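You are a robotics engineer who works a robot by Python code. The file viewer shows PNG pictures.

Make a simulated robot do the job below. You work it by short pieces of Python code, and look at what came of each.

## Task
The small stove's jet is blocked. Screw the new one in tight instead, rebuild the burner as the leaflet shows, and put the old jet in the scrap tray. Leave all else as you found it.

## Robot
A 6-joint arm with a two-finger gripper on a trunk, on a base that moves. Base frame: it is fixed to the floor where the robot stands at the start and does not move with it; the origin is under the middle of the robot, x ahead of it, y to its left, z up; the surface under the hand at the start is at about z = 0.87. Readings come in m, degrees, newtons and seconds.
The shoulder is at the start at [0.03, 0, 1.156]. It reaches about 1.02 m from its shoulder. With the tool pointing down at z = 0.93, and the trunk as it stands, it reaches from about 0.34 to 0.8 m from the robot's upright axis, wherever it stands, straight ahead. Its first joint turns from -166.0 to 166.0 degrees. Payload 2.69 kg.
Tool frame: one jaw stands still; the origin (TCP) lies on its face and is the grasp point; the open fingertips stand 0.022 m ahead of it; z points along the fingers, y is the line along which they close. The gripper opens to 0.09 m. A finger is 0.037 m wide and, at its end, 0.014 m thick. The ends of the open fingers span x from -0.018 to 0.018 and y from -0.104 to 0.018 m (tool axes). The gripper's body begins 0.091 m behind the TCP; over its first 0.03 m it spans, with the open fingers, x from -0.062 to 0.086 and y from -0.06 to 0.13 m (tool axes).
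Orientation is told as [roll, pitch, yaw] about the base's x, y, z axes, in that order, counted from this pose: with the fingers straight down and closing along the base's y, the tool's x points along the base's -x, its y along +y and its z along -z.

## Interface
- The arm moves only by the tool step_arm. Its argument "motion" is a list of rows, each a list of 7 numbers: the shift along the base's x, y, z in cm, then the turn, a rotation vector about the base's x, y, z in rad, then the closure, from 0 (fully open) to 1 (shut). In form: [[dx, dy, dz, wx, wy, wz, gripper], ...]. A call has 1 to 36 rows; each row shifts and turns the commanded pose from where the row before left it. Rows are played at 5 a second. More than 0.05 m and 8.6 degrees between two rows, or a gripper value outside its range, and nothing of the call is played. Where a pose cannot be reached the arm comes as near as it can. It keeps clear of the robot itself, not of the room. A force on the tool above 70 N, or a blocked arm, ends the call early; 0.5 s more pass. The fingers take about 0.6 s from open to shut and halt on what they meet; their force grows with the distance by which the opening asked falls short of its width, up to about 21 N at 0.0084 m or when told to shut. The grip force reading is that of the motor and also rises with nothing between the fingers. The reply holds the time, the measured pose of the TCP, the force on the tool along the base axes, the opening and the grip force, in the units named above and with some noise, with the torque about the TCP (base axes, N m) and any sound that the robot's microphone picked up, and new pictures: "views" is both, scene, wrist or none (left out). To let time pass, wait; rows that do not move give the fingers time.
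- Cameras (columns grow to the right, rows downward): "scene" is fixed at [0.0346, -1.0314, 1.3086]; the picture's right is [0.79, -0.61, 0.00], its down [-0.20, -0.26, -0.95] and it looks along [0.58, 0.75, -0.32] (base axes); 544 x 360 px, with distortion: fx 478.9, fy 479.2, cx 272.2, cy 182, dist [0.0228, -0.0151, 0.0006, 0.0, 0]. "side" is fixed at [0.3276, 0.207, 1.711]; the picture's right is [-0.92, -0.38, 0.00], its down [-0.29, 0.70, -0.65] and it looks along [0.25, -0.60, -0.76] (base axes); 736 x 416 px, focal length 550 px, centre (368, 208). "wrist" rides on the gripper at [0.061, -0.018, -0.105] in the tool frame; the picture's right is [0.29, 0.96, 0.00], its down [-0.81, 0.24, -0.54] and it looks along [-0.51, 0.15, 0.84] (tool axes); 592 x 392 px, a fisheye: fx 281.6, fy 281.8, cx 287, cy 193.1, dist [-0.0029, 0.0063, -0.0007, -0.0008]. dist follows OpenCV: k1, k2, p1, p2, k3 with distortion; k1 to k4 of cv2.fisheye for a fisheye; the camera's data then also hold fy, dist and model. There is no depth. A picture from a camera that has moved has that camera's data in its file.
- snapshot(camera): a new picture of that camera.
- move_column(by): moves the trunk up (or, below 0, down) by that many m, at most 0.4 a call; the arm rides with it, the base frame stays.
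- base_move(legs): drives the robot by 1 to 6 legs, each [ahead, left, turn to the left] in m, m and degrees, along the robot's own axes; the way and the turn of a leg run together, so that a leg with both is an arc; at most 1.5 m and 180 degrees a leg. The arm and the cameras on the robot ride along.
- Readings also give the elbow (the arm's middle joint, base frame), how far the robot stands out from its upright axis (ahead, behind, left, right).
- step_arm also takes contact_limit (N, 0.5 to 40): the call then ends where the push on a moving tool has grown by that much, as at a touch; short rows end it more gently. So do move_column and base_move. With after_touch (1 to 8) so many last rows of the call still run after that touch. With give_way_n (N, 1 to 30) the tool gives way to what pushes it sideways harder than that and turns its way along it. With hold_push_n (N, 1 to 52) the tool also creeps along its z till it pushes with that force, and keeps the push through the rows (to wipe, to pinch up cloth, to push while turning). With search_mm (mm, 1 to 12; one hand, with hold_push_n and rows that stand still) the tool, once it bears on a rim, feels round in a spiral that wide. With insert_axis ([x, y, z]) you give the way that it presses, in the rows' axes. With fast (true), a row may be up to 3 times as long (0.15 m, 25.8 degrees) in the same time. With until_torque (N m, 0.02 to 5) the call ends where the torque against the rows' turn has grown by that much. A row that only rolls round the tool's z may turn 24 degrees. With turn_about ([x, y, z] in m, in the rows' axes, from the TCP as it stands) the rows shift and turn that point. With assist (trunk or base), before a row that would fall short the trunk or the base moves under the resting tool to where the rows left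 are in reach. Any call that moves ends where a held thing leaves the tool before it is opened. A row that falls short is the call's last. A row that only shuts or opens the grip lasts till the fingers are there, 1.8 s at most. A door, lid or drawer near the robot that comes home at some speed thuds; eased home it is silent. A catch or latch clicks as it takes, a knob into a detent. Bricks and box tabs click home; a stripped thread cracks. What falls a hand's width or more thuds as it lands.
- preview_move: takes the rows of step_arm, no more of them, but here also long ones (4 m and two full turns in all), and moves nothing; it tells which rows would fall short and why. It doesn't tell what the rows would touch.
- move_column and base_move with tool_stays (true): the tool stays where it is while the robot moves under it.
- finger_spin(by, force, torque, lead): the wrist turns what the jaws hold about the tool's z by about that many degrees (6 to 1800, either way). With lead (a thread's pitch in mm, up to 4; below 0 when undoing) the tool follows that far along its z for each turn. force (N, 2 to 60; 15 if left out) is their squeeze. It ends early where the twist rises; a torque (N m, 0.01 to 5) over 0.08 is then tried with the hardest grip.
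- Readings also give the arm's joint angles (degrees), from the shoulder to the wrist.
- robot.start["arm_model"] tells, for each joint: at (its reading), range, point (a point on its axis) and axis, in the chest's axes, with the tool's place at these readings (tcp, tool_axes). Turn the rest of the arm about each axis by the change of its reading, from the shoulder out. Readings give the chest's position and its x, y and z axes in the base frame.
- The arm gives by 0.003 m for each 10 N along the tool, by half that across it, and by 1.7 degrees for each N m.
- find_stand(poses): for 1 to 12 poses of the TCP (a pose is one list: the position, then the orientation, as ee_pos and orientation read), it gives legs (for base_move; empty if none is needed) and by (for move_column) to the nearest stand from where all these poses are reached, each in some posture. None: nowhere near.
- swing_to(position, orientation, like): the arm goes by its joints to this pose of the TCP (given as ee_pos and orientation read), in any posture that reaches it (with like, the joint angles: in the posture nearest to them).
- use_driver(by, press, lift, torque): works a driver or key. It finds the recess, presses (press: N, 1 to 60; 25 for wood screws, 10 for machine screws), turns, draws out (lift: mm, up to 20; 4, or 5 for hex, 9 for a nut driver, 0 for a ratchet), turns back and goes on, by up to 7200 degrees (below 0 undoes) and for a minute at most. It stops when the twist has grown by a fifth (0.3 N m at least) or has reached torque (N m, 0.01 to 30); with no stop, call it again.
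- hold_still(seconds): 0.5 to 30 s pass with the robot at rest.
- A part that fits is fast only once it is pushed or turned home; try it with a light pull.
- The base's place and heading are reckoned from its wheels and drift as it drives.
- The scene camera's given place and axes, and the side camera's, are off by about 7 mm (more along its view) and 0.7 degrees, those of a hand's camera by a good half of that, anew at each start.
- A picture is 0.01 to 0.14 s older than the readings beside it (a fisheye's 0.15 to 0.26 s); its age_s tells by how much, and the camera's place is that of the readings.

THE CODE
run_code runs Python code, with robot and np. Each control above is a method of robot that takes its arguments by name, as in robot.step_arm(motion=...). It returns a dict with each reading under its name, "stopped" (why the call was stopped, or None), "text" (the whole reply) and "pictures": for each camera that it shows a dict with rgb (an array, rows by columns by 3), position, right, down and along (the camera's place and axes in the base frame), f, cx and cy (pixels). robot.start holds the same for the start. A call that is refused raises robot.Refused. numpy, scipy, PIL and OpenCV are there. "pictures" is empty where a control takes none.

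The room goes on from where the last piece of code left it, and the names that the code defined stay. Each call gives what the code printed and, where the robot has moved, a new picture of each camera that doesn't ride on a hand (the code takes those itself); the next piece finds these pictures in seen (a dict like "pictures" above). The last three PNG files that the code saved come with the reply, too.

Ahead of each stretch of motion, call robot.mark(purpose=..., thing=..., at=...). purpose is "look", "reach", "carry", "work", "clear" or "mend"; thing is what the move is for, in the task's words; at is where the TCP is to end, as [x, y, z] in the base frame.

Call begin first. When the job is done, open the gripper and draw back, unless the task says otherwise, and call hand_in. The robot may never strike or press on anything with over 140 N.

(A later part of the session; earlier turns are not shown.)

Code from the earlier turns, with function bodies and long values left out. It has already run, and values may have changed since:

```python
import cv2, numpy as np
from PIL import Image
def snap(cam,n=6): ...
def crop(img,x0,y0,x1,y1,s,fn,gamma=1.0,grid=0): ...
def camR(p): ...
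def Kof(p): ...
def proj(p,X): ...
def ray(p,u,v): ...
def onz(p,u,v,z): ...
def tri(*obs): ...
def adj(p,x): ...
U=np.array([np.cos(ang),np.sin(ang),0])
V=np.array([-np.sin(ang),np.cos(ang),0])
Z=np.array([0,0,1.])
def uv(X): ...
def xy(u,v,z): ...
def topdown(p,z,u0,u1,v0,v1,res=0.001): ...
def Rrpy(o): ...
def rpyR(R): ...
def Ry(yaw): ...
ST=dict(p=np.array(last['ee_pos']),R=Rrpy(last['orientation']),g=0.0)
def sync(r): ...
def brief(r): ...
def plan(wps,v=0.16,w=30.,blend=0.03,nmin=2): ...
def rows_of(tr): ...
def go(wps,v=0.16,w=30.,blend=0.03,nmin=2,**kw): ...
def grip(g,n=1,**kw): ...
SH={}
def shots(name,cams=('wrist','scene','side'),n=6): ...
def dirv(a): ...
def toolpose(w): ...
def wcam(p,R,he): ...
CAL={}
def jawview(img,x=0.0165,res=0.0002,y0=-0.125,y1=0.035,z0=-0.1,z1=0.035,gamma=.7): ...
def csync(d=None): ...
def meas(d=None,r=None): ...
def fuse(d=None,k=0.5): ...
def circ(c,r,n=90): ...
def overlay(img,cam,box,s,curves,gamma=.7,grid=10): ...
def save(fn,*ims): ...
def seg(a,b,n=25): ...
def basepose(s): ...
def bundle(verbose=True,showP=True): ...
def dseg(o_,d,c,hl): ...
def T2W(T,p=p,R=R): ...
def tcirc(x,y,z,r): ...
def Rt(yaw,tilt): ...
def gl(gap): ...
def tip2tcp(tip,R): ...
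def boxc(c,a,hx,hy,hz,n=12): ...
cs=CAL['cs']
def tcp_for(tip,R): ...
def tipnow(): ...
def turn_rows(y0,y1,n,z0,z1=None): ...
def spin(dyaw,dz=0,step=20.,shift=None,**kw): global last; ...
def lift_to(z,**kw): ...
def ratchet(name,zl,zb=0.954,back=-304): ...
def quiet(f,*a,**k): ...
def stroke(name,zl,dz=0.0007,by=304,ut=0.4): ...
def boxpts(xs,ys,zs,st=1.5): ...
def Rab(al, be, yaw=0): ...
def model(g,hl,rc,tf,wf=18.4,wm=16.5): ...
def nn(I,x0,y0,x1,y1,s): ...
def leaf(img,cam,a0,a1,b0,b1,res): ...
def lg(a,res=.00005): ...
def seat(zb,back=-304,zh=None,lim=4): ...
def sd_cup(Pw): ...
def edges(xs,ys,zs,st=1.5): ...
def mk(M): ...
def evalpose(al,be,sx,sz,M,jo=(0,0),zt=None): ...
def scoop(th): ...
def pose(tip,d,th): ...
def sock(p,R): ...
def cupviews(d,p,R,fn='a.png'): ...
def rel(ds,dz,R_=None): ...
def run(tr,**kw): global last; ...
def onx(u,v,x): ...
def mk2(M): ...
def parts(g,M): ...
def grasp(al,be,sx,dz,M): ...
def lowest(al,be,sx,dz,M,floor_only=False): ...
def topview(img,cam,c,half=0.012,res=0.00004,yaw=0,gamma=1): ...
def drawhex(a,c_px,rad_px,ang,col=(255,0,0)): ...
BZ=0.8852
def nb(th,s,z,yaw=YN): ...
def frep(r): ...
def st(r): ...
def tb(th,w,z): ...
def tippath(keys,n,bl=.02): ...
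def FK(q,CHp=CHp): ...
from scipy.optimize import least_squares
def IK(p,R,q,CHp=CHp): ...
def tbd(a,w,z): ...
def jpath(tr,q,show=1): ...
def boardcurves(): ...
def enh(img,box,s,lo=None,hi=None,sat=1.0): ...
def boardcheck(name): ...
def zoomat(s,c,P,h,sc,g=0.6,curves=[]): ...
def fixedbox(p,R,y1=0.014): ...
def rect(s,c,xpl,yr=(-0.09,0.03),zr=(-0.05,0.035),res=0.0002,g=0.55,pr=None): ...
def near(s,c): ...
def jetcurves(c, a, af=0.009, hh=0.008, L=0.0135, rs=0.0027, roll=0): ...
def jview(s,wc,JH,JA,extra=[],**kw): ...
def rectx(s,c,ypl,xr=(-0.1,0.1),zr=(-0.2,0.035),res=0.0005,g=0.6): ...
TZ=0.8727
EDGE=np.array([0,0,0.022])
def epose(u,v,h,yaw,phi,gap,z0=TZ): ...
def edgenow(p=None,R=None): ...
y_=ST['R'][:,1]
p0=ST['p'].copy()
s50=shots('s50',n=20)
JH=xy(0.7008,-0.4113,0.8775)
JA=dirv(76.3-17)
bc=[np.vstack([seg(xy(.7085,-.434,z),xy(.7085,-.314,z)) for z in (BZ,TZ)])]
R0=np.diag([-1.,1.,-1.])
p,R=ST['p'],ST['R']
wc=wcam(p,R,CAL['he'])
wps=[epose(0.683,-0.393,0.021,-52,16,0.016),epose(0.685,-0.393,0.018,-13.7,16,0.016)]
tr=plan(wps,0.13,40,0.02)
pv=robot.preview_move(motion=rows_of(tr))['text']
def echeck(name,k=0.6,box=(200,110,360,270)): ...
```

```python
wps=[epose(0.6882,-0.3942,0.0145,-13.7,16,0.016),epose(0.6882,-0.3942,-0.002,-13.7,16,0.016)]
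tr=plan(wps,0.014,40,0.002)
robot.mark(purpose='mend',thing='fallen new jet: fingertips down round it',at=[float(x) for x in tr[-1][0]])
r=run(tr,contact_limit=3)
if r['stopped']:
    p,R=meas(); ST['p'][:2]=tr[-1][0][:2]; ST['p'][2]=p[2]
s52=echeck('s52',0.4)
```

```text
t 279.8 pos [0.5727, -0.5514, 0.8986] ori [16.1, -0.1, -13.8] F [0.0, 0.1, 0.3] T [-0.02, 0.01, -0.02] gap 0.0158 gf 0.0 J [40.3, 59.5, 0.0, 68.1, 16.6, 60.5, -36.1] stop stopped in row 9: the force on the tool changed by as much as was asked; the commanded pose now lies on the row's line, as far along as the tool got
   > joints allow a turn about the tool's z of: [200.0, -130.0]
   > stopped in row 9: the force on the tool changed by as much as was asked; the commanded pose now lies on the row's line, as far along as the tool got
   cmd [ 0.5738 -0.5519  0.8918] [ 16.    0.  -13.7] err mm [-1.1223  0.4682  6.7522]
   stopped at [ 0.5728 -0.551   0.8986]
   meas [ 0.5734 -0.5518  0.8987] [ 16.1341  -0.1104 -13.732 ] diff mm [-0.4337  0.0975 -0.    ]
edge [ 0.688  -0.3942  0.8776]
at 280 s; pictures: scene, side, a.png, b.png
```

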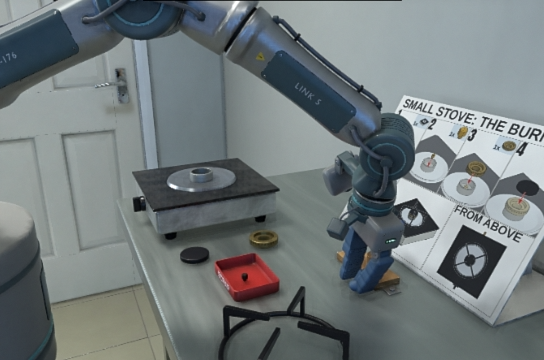

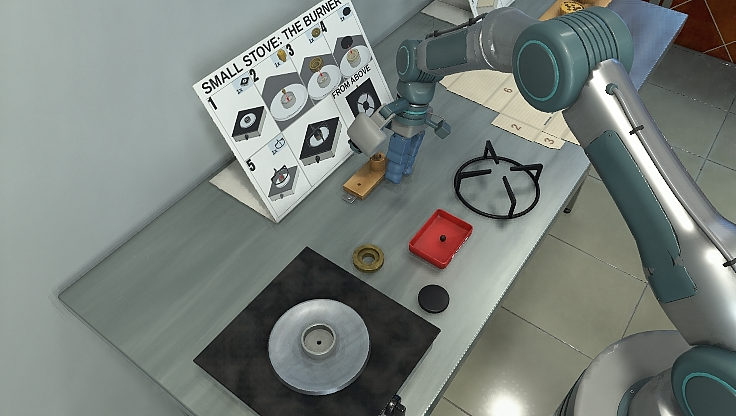

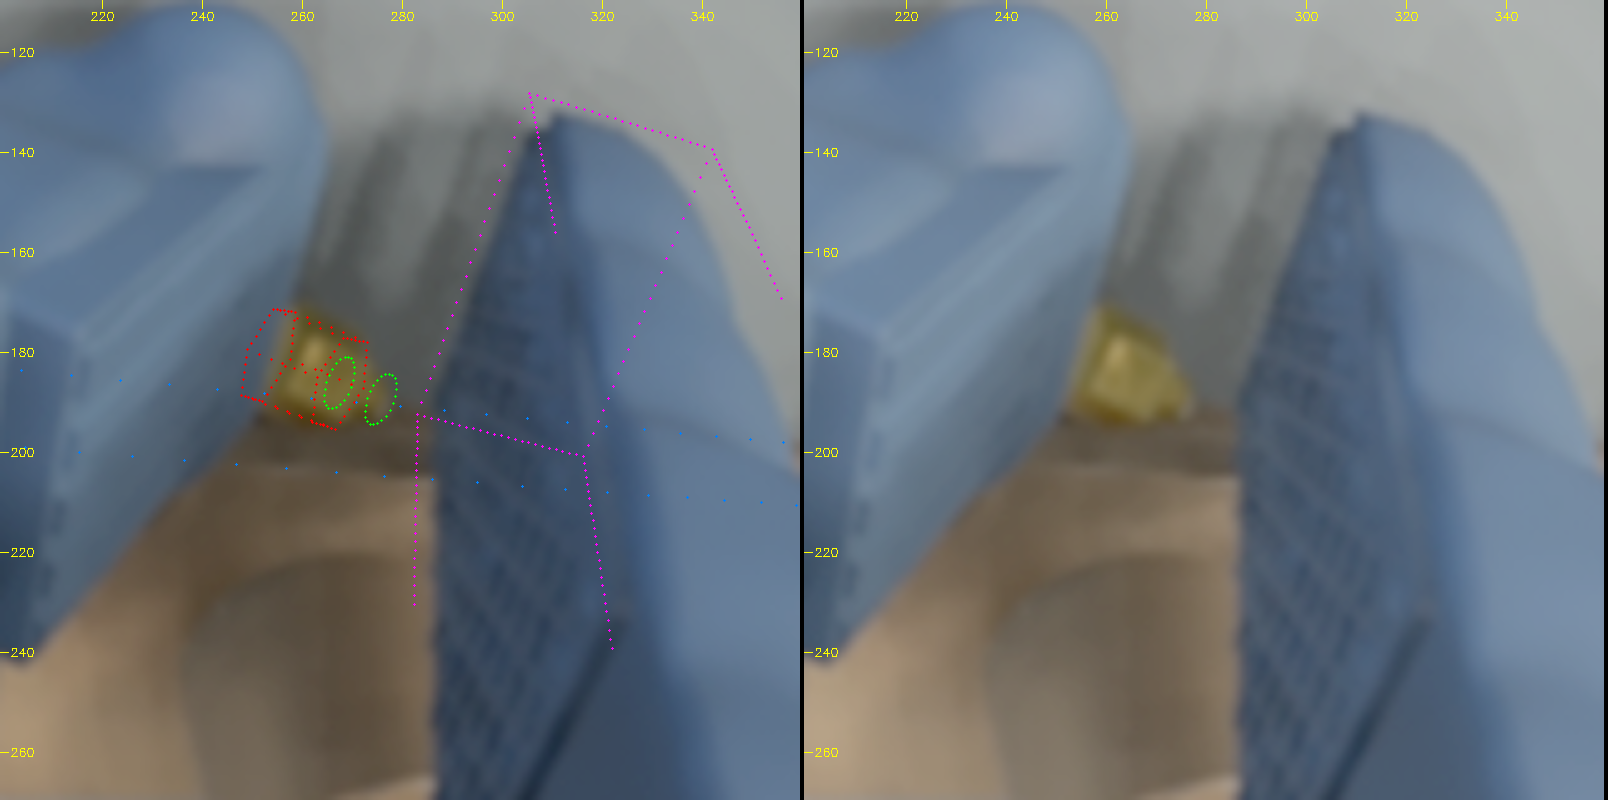

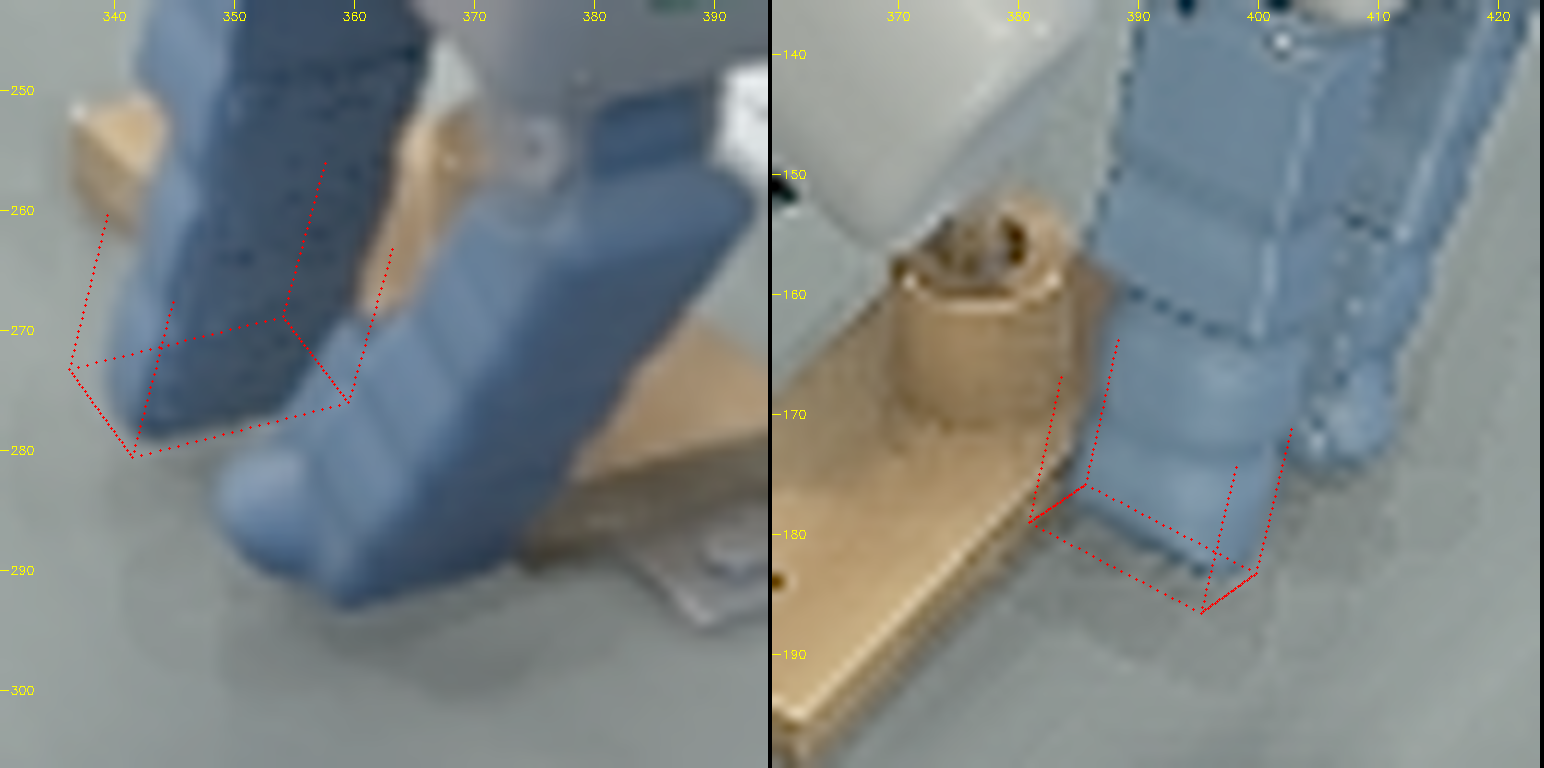

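```python
bg=crop(s52['wrist']['rgb'],205,100,285,220,9,None,0.55,10)
p,R=ST['p'],ST['R']; wc=wcam(p,R,CAL['he'])
obs=[(wc,q) for q in [(240,109.6),(226,113.5),(254,114),(262,126),(264.3,141),(260.5,160),(252.5,189),(248,198),(240,205)]]+[(cs['scene'],q) for q in [(348.5,284),(352,289.3),(351,280.5)]]+[(cs['side'],q) for q in [(411.2,170),(408,174)]]
def capdist(x,cam,q):
    yc,zc,rr,a=x; o=R.T@(cam['position']-p); d=R.T@ray(cam,*q); d=d/np.linalg.norm(d)
    S=np.stack([np.linspace(-a,a,101),np.full(101,yc),np.full(101,zc)],1)-o
    return np.linalg.norm(S-np.outer(S@d,d),axis=1).min()-rr
s=least_squares(lambda x:np.array([capdist(x/1000,c,q)*1000*(1 if c is wc else .3) for c,q in obs]),[-25,3,9,12]); print(s.x,np.round(s.fun,2))
def capsule(p,R,yc,zc,rr,a):
    t=np.linspace(0,2*np.pi,50); L=[]
    for x in (-a,a):
        L+=[np.stack([x+0*t,yc+rr*np.cos(t),zc+rr*np.sin(t)],1),np.stack([x+rr*np.cos(t),yc+0*t,zc+rr*np.sin(t)],1),np.stack([x+rr*np.cos(t),yc+rr*np.sin(t),zc+0*t],1)]
    return [np.vstack(L)@R.T+p]
cp=capsule(p,R,*(s.x/1000)); print(uv(p+R@np.array([-s.x[3],s.x[0],s.x[1]])/1000))
save('a.png',bg,overlay(s52['wrist']['rgb'],wc,(205,100,285,220),9,cp,0.55,10))
save('b.png',zoomat('s52','scene',JH+Z*.005,24,16,0.6,cp),zoomat('s52','side',JH+Z*.012,28,14,0.6,cp))
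save('c.png',crop(s52['scene']['rgb'],320,170,430,300,7,None,0.6,10),crop(s52['wrist']['rgb'],160,200,400,392,4,None,0.6,20))
```

```text
[-27.5609   6.3993  11.1383  11.3173] [ 0.34 -0.13  0.49 -0.25 -0.28  0.25  0.29  0.   -0.22 -0.02 -0.6  -0.46  0.25 -0.85]
[ 0.6993 -0.425   0.885 ]
at 280 s; pictures: a.png, b.png, c.png
```

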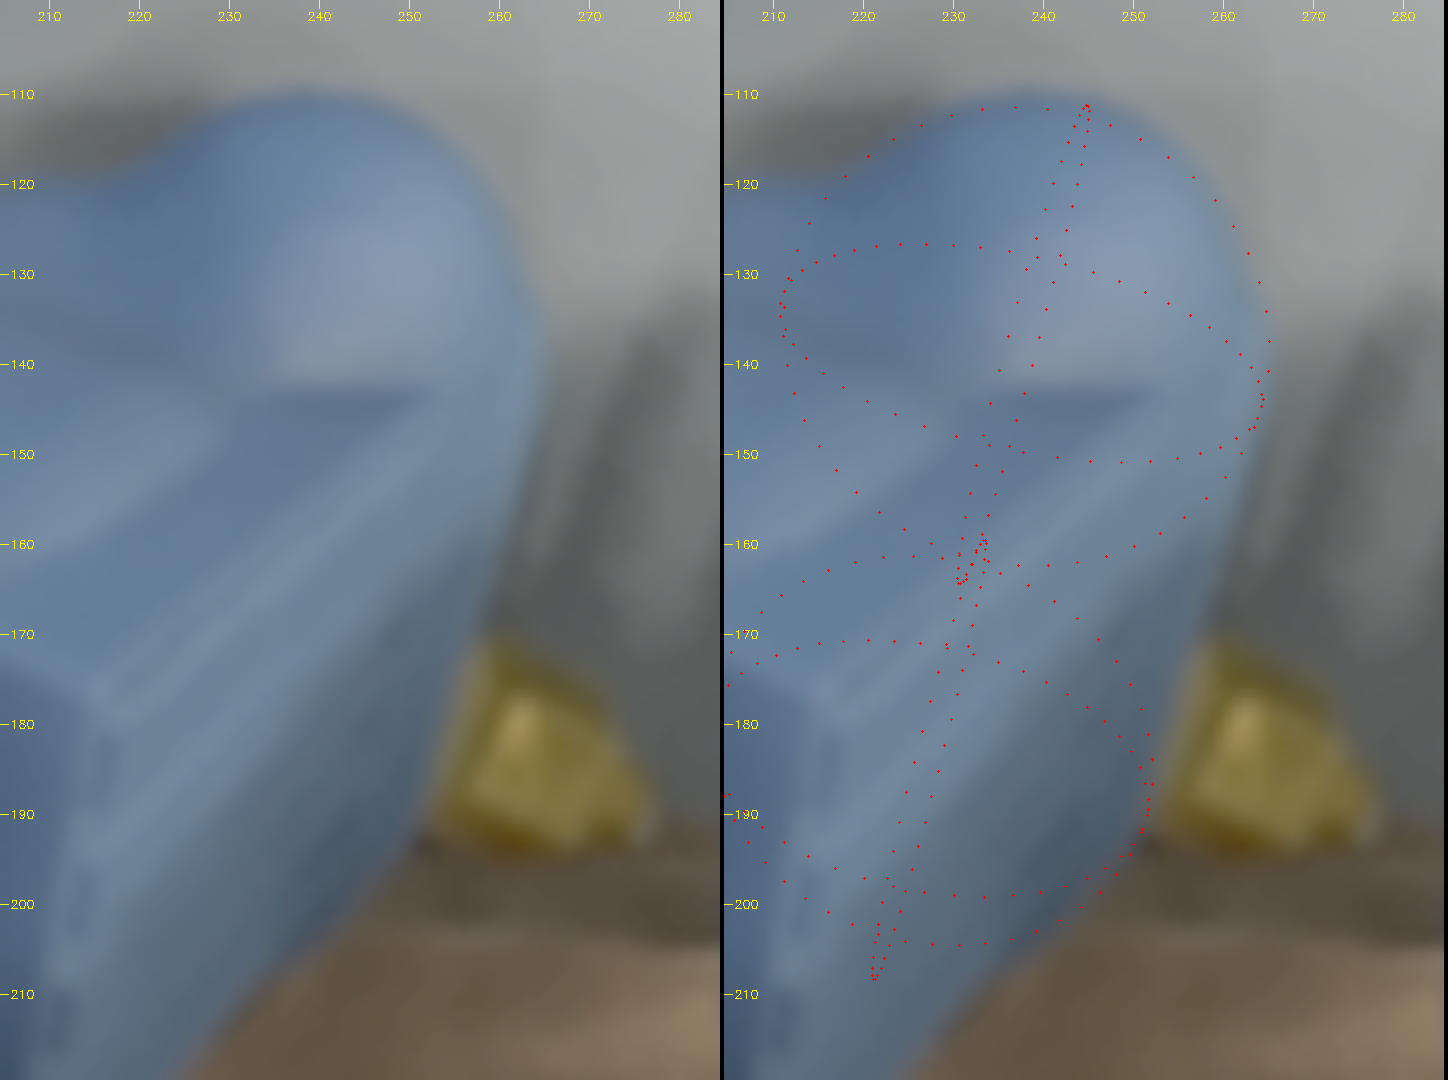

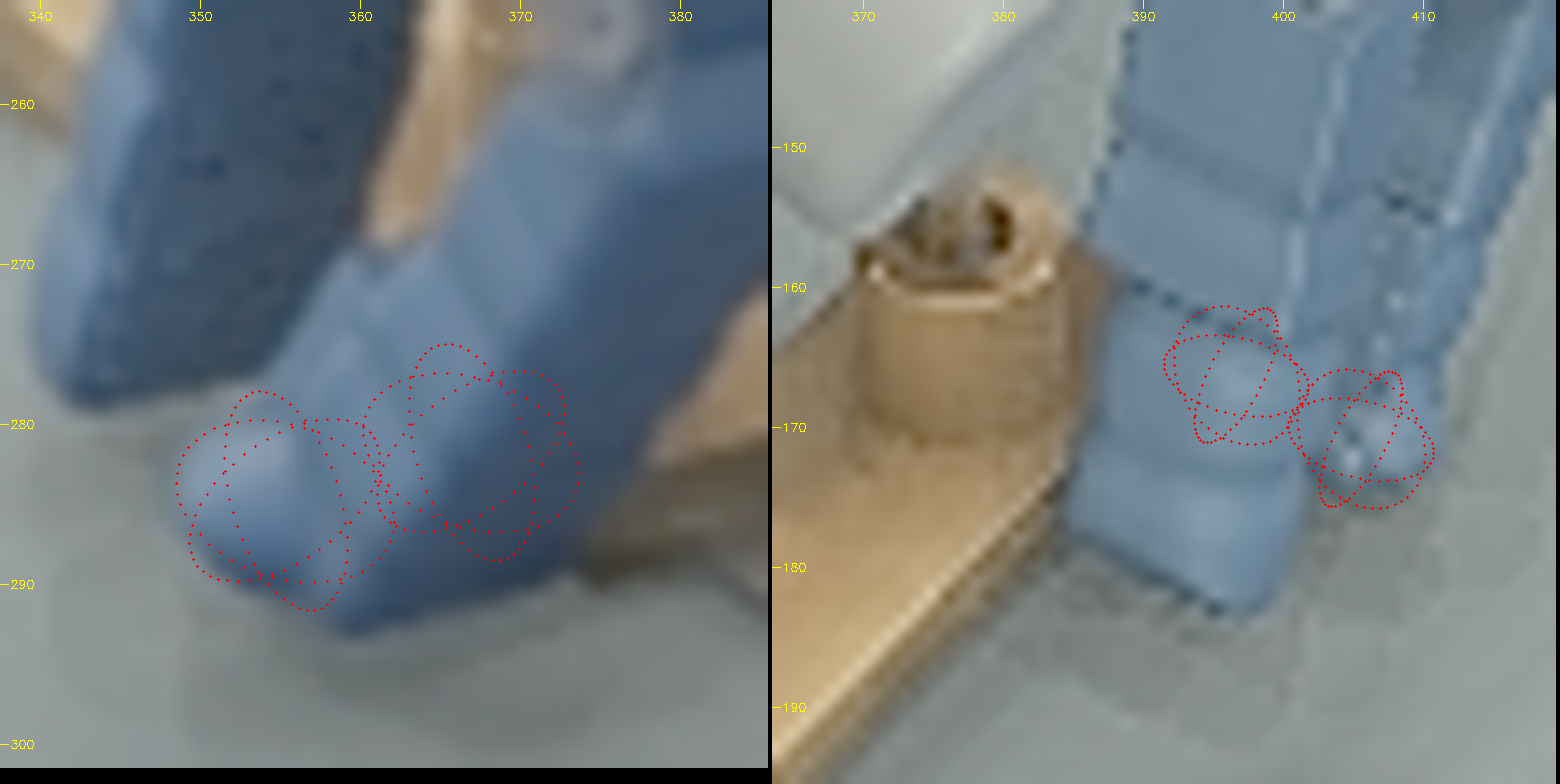

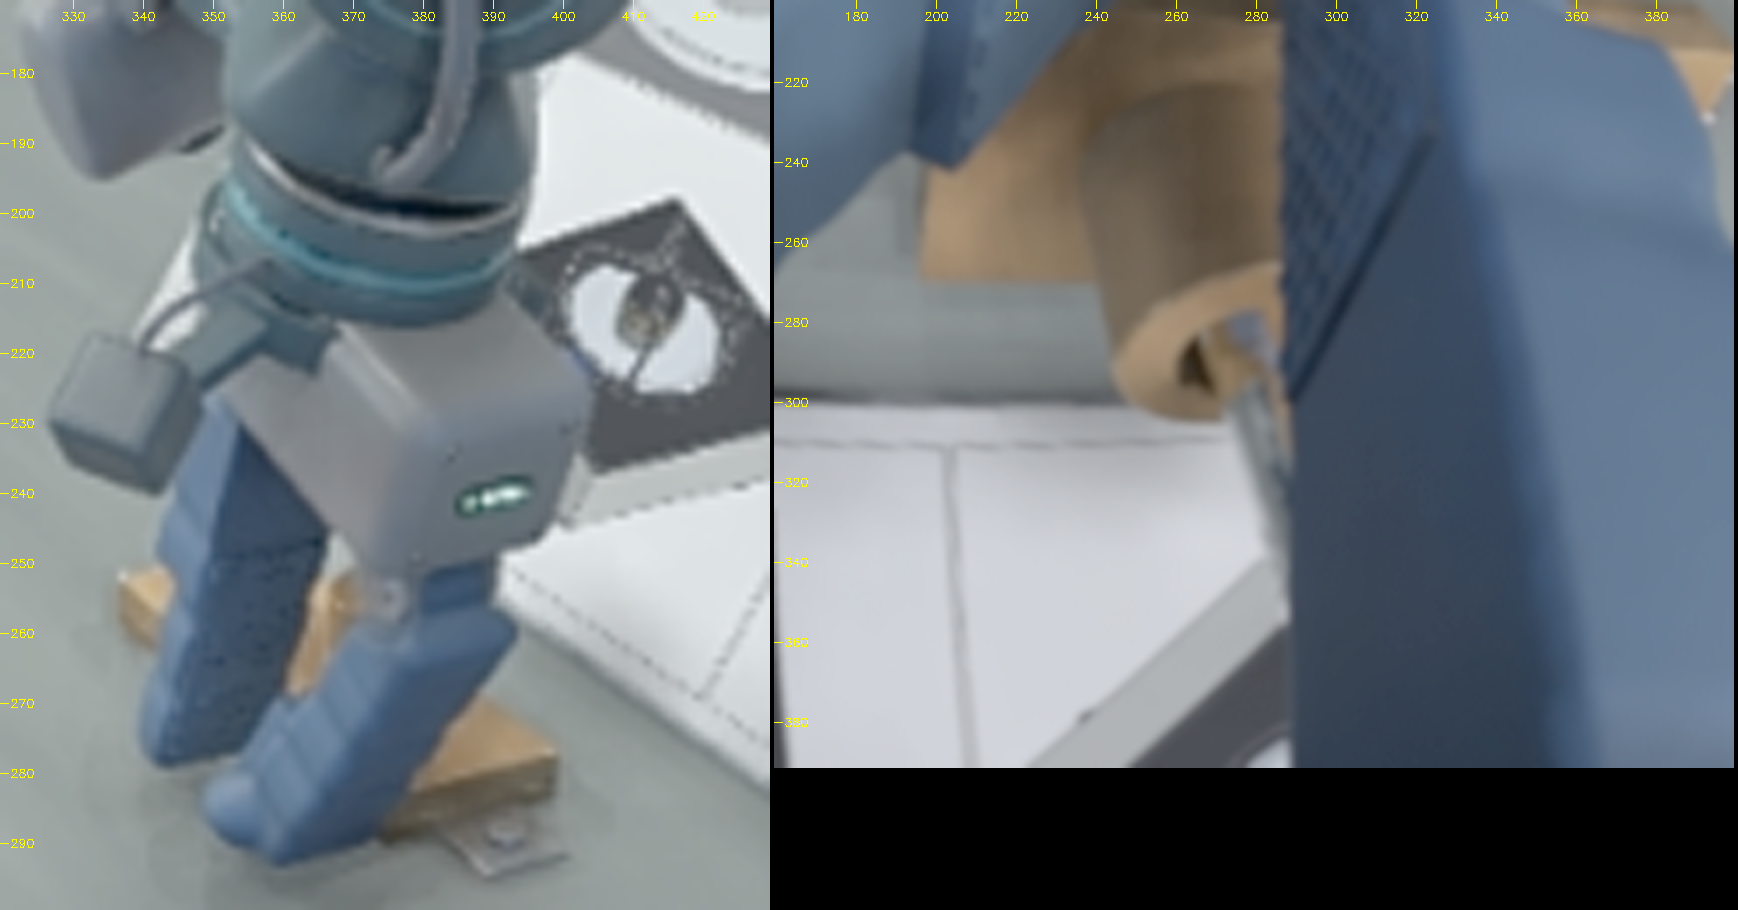

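```python
wps=[epose(0.6868,-0.3944,0.0052,-17.7,16,0.016),epose(0.6868,-0.3944,-0.002,-17.7,16,0.016)]
tr=[epose(0.6874,-0.3943,0.0052,-15.7,16,0.016),wps[0]]+[epose(0.6868,-0.3944,h,-17.7,16,0.016) for h in (0.004,0.0025,0.001,-0.0005,-0.002)]
r=run(tr,contact_limit=3)
if r['stopped']:
    p,R=meas(); ST['p']=tr[-1][0].copy(); ST['R']=tr[-1][1].copy(); ST['p'][2]=p[2]
s53=echeck('s53',0.4)
```

```text
t 281.6 pos [0.5709, -0.5505, 0.898] ori [16.2, 0.0, -17.8] F [0.5, 0.1, 0.7] T [-0.02, 0.02, 0.01] gap 0.0158 gf 0.0 J [40.4, 59.0, 0.0, 69.5, 17.4, 59.0, -33.0] stop stopped in row 6: the force on the tool changed by as much as was asked; the commanded pose now lies on the row's line, as far along as the tool got
   > joints allow a turn about the tool's z of: [200.0, -140.0]
   > stopped in row 6: the force on the tool changed by as much as was asked; the commanded pose now lies on the row's line, as far along as the tool got
   cmd [ 0.572  -0.5516  0.8918] [ 16.    0.  -17.7] err mm [-1.1073  1.1164  6.1522]
   stopped at [ 0.5714 -0.5507  0.8979]
   meas [ 0.5714 -0.5507  0.8979] [ 16.18     0.0195 -17.7353] diff mm [-0.5639  0.9177  0.    ]
edge [ 0.6865 -0.3941  0.8767]
at 282 s; pictures: scene, side, a.png, b.png
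```

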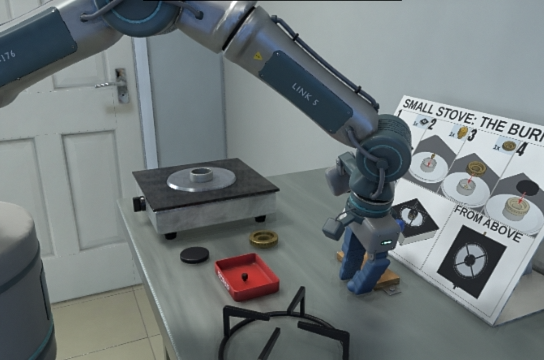

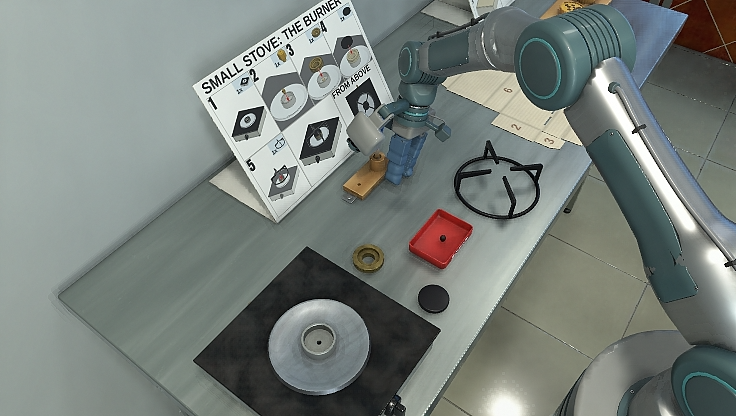

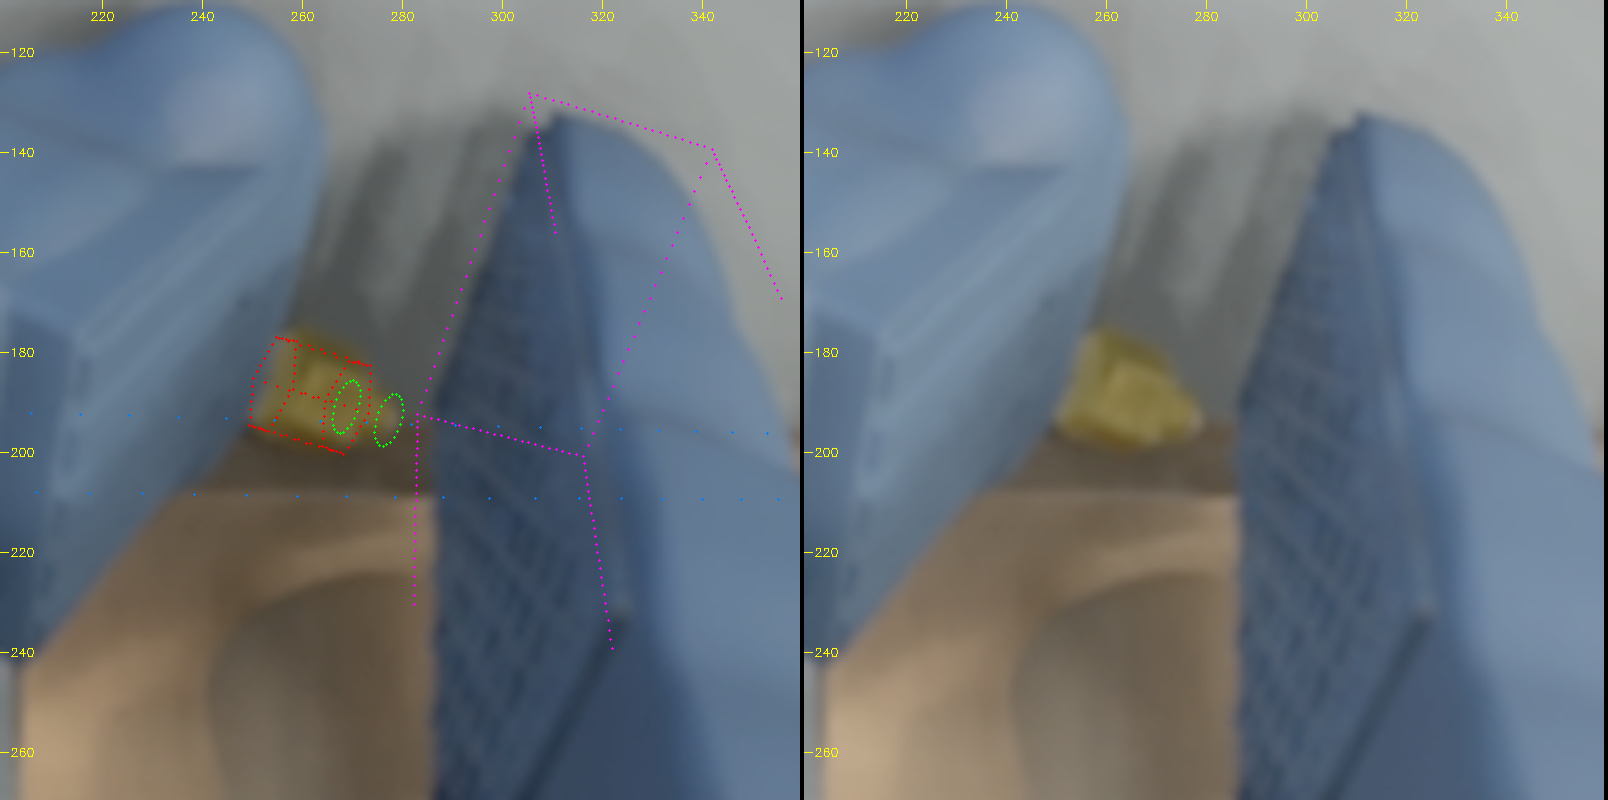

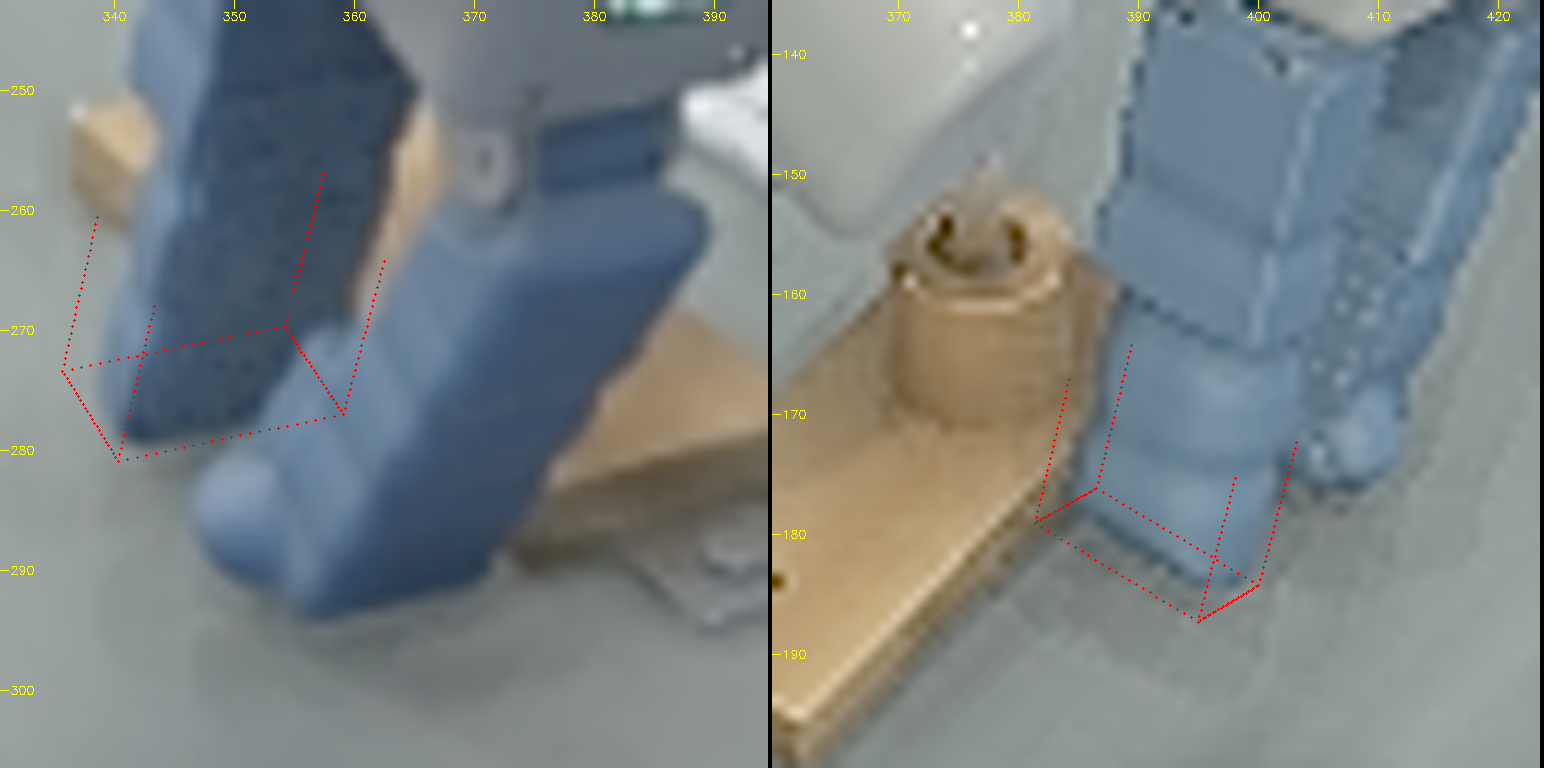

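```python
p,R=ST['p'],ST['R']; wc=wcam(p,R,CAL['he'])
def onx(cam,q,x,p,R):
    o=R.T@(cam['position']-p); d=R.T@ray(cam,*q); P=o+d*(x-o[0])/d[0]; return P
for x in (0.013,0.015):
    P=onx(cs['scene'],(356.5,293.8),x,p,R); print('near corner',P*1000,(p+R@P)[2]-TZ)
    P=onx(cs['scene'],(371,290.5),-x,p,R); print('far corner',P*1000,(p+R@P)[2]-TZ)
P=onx(cs['scene'],(340.5,279.3),0.0175,p,R); print('fixed corner',P*1000,(p+R@P)[2]-TZ)
# shadow-free view of the same opening: s50 side, looking along the roller
p5,R5=s50['pose']
def capc(yc,zc,rr,a): return capsule(p5,R5,yc/1000,zc/1000,rr/1000,a/1000)
save('a.png',zoomat('s50','side',p5+R5@[0,-.02,0],18,22,0.6,capc(-27.5,6.4,11.1,11.3)),zoomat('s50','side',p5+R5@[0,-.02,0],18,22,0.6,capc(-25.6,3.6,9.6,12.3)))
save('b.png',zoomat('s50','scene',p5+R5@[0,-.02,0],22,18,0.6,capc(-27.5,6.4,11.1,11.3)),zoomat('s50','scene',p5+R5@[0,-.02,0],22,18,0.6,capc(-25.6,3.6,9.6,12.3)))
save('c.png',rect('s50','side',0.013,(-0.06,0.03),pr=(p5,R5)),rect('s49','side',0.013,(-0.06,0.03)),rect('s46','side',0.013,(-0.06,0.03)))
```

```text
near corner [ 13.     -43.5094   8.5818] 0.004863374063752146
far corner [-13.     -44.1864   7.3582] 0.005848176527101678
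near corner [ 15.     -46.0082   5.3736] 0.007254665075599909
far corner [-15.     -41.8619  10.3408] 0.0036254413814358344
fixed corner [17.5     1.3752 19.6868] 0.006619117530856977
at 282 s; pictures: a.png, b.png, c.png
```

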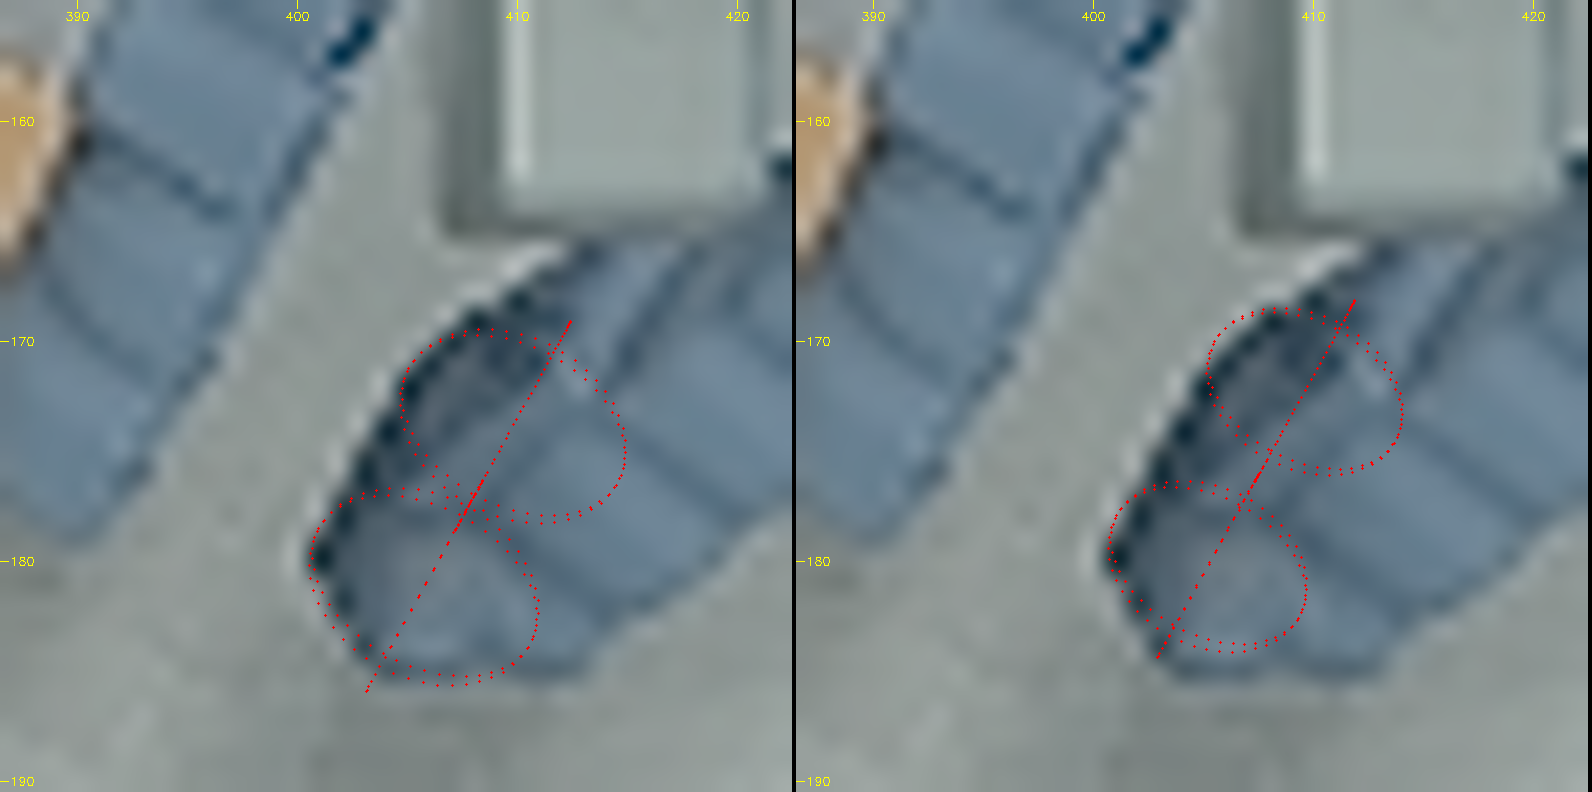

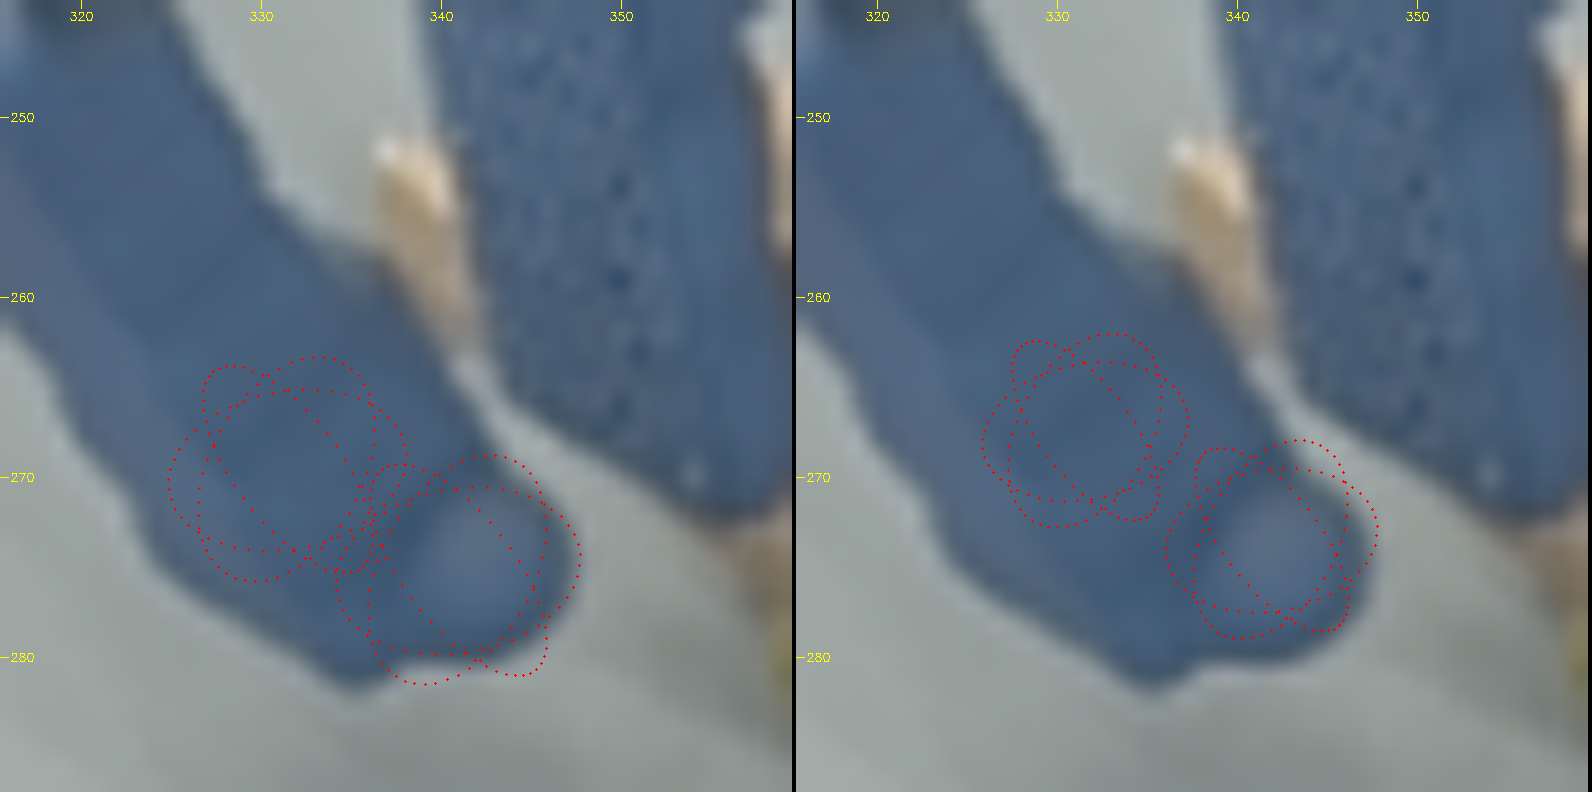

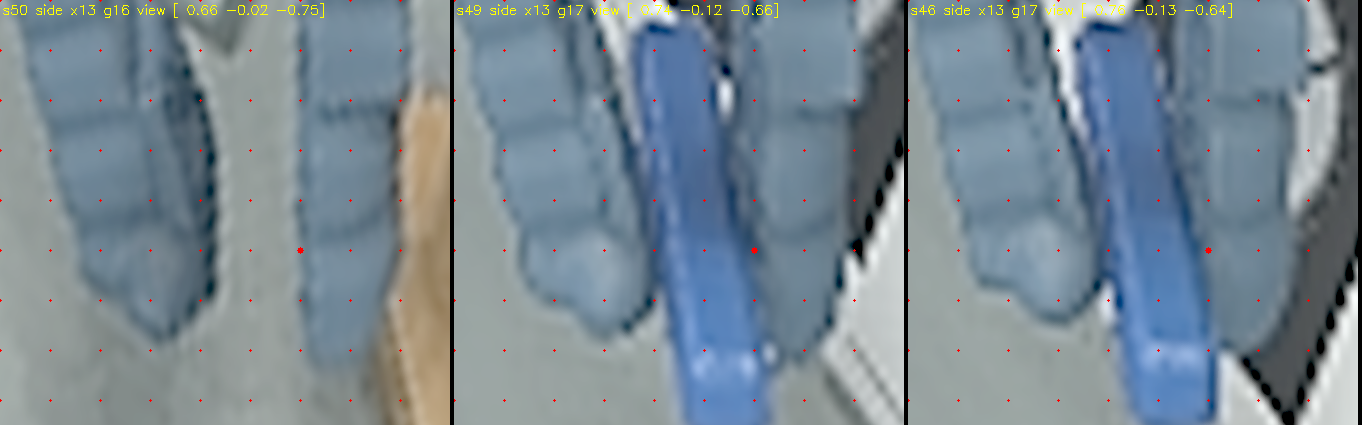

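```python
T0=np.mean([SH[k]['r']['wrist_torque'] for k in ('s51','s52','s53')],0); F0=np.mean([SH[k]['r']['wrist_force'] for k in ('s51','s52','s53')],0); print(F0,T0)
pA=ST['p'].copy(); g=ST['g']
r=run([(pA-Z*0.0015,ST['R'],g),(pA-Z*0.003,ST['R'],g),(pA-Z*0.003,ST['R'],g),(pA-Z*0.003,ST['R'],g)])
def contactline(r,F0=0,T0=0):
    F=np.array(r.get('mean force',r['wrist_force']))-F0; T=np.array(r['wrist_torque'])-T0; R=ST['R']
    c=np.cross(F,T)/(F@F); d=F/np.linalg.norm(F); P=np.array(r['ee_pos'])+c
    for z in (TZ,TZ+0.009,BZ,0.98):
        Q=P+d*(z-P[2])/d[2]; print('at z',z,'uv',uv(Q),'tool',np.round(R.T@(Q-np.array(r['ee_pos']))*1000,1))
    print('F uv',np.round([F@U,F@V,F[2]],1))
contactline(r,F0,T0)
```

```text
[ 0.4667 -0.1     0.5333] [-0.0133  0.02    0.0033]
t 282.6 pos [0.5714, -0.5522, 0.8943] ori [16.2, 0.1, -17.8] F [0.3, -0.4, 0.1] T [0.0, 0.02, 0.03] gap 0.0158 gf 0.0 J [40.5, 59.3, 0.0, 69.4, 17.5, 58.8, -33.1] stop None
   > mean force: [0.02, 0.01, -0.26]
   > joints allow a turn about the tool's z of: [200.0, -140.0]
   cmd [ 0.5718 -0.5512  0.8949] [ 16.072    0.0078 -17.7141] err mm [-0.3817 -0.9507 -0.5534]
at z 0.8727 uv [ 0.6774 -0.3988  0.8727] tool [ 8.6 -4.3 21.3]
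at z 0.8817 uv [ 0.6826 -0.3988  0.8817] tool [ 3.4 -1.4 12.7]
at z 0.8852 uv [ 0.6847 -0.3988  0.8852] tool [ 1.4 -0.3  9.4]
at z 0.98 uv [ 0.7396 -0.3989  0.98  ] tool [-53.4  29.5 -80.7]
F uv [-0.5  0.  -0.8]
at 283 s; pictures: scene, side
```

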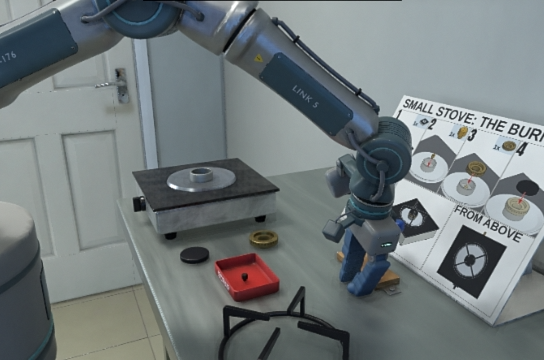

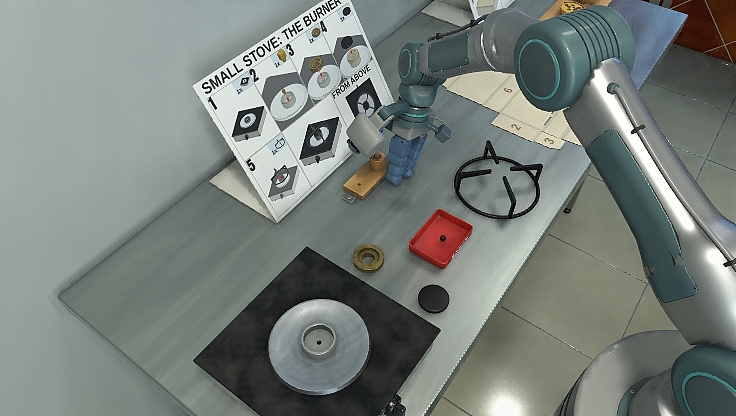

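```python
s54=echeck('s54',0.3,box=(230,150,320,240))
p,R=ST['p'],ST['R']; wc=wcam(p,R,CAL['he'])
save('a.png',overlay(s54['wrist']['rgb'],wc,(235,160,305,225),11,jetcurves(JH,JA,hh=.0083,L=.0133)+bc+fixedbox(p,R,0.018),0.5,10),enh(s54['wrist']['rgb'],(235,160,305,225),11,0,90,1.3))
for nm,P in (('tip',JH+JA*.0133),('headtop',JH)): print(nm,R.T@(P-p)*1000)
```

```text
meas [ 0.5723 -0.5518  0.8943] [ 16.2264   0.1095 -17.736 ] diff mm [ 0.472  -0.5065 -0.5537]
edge [ 0.6867 -0.3942  0.8736]
tip [-18.2924  -1.9167  17.3239]
headtop [-15.3053 -14.368   13.7278]
at 283 s; pictures: b.png, a.png
```

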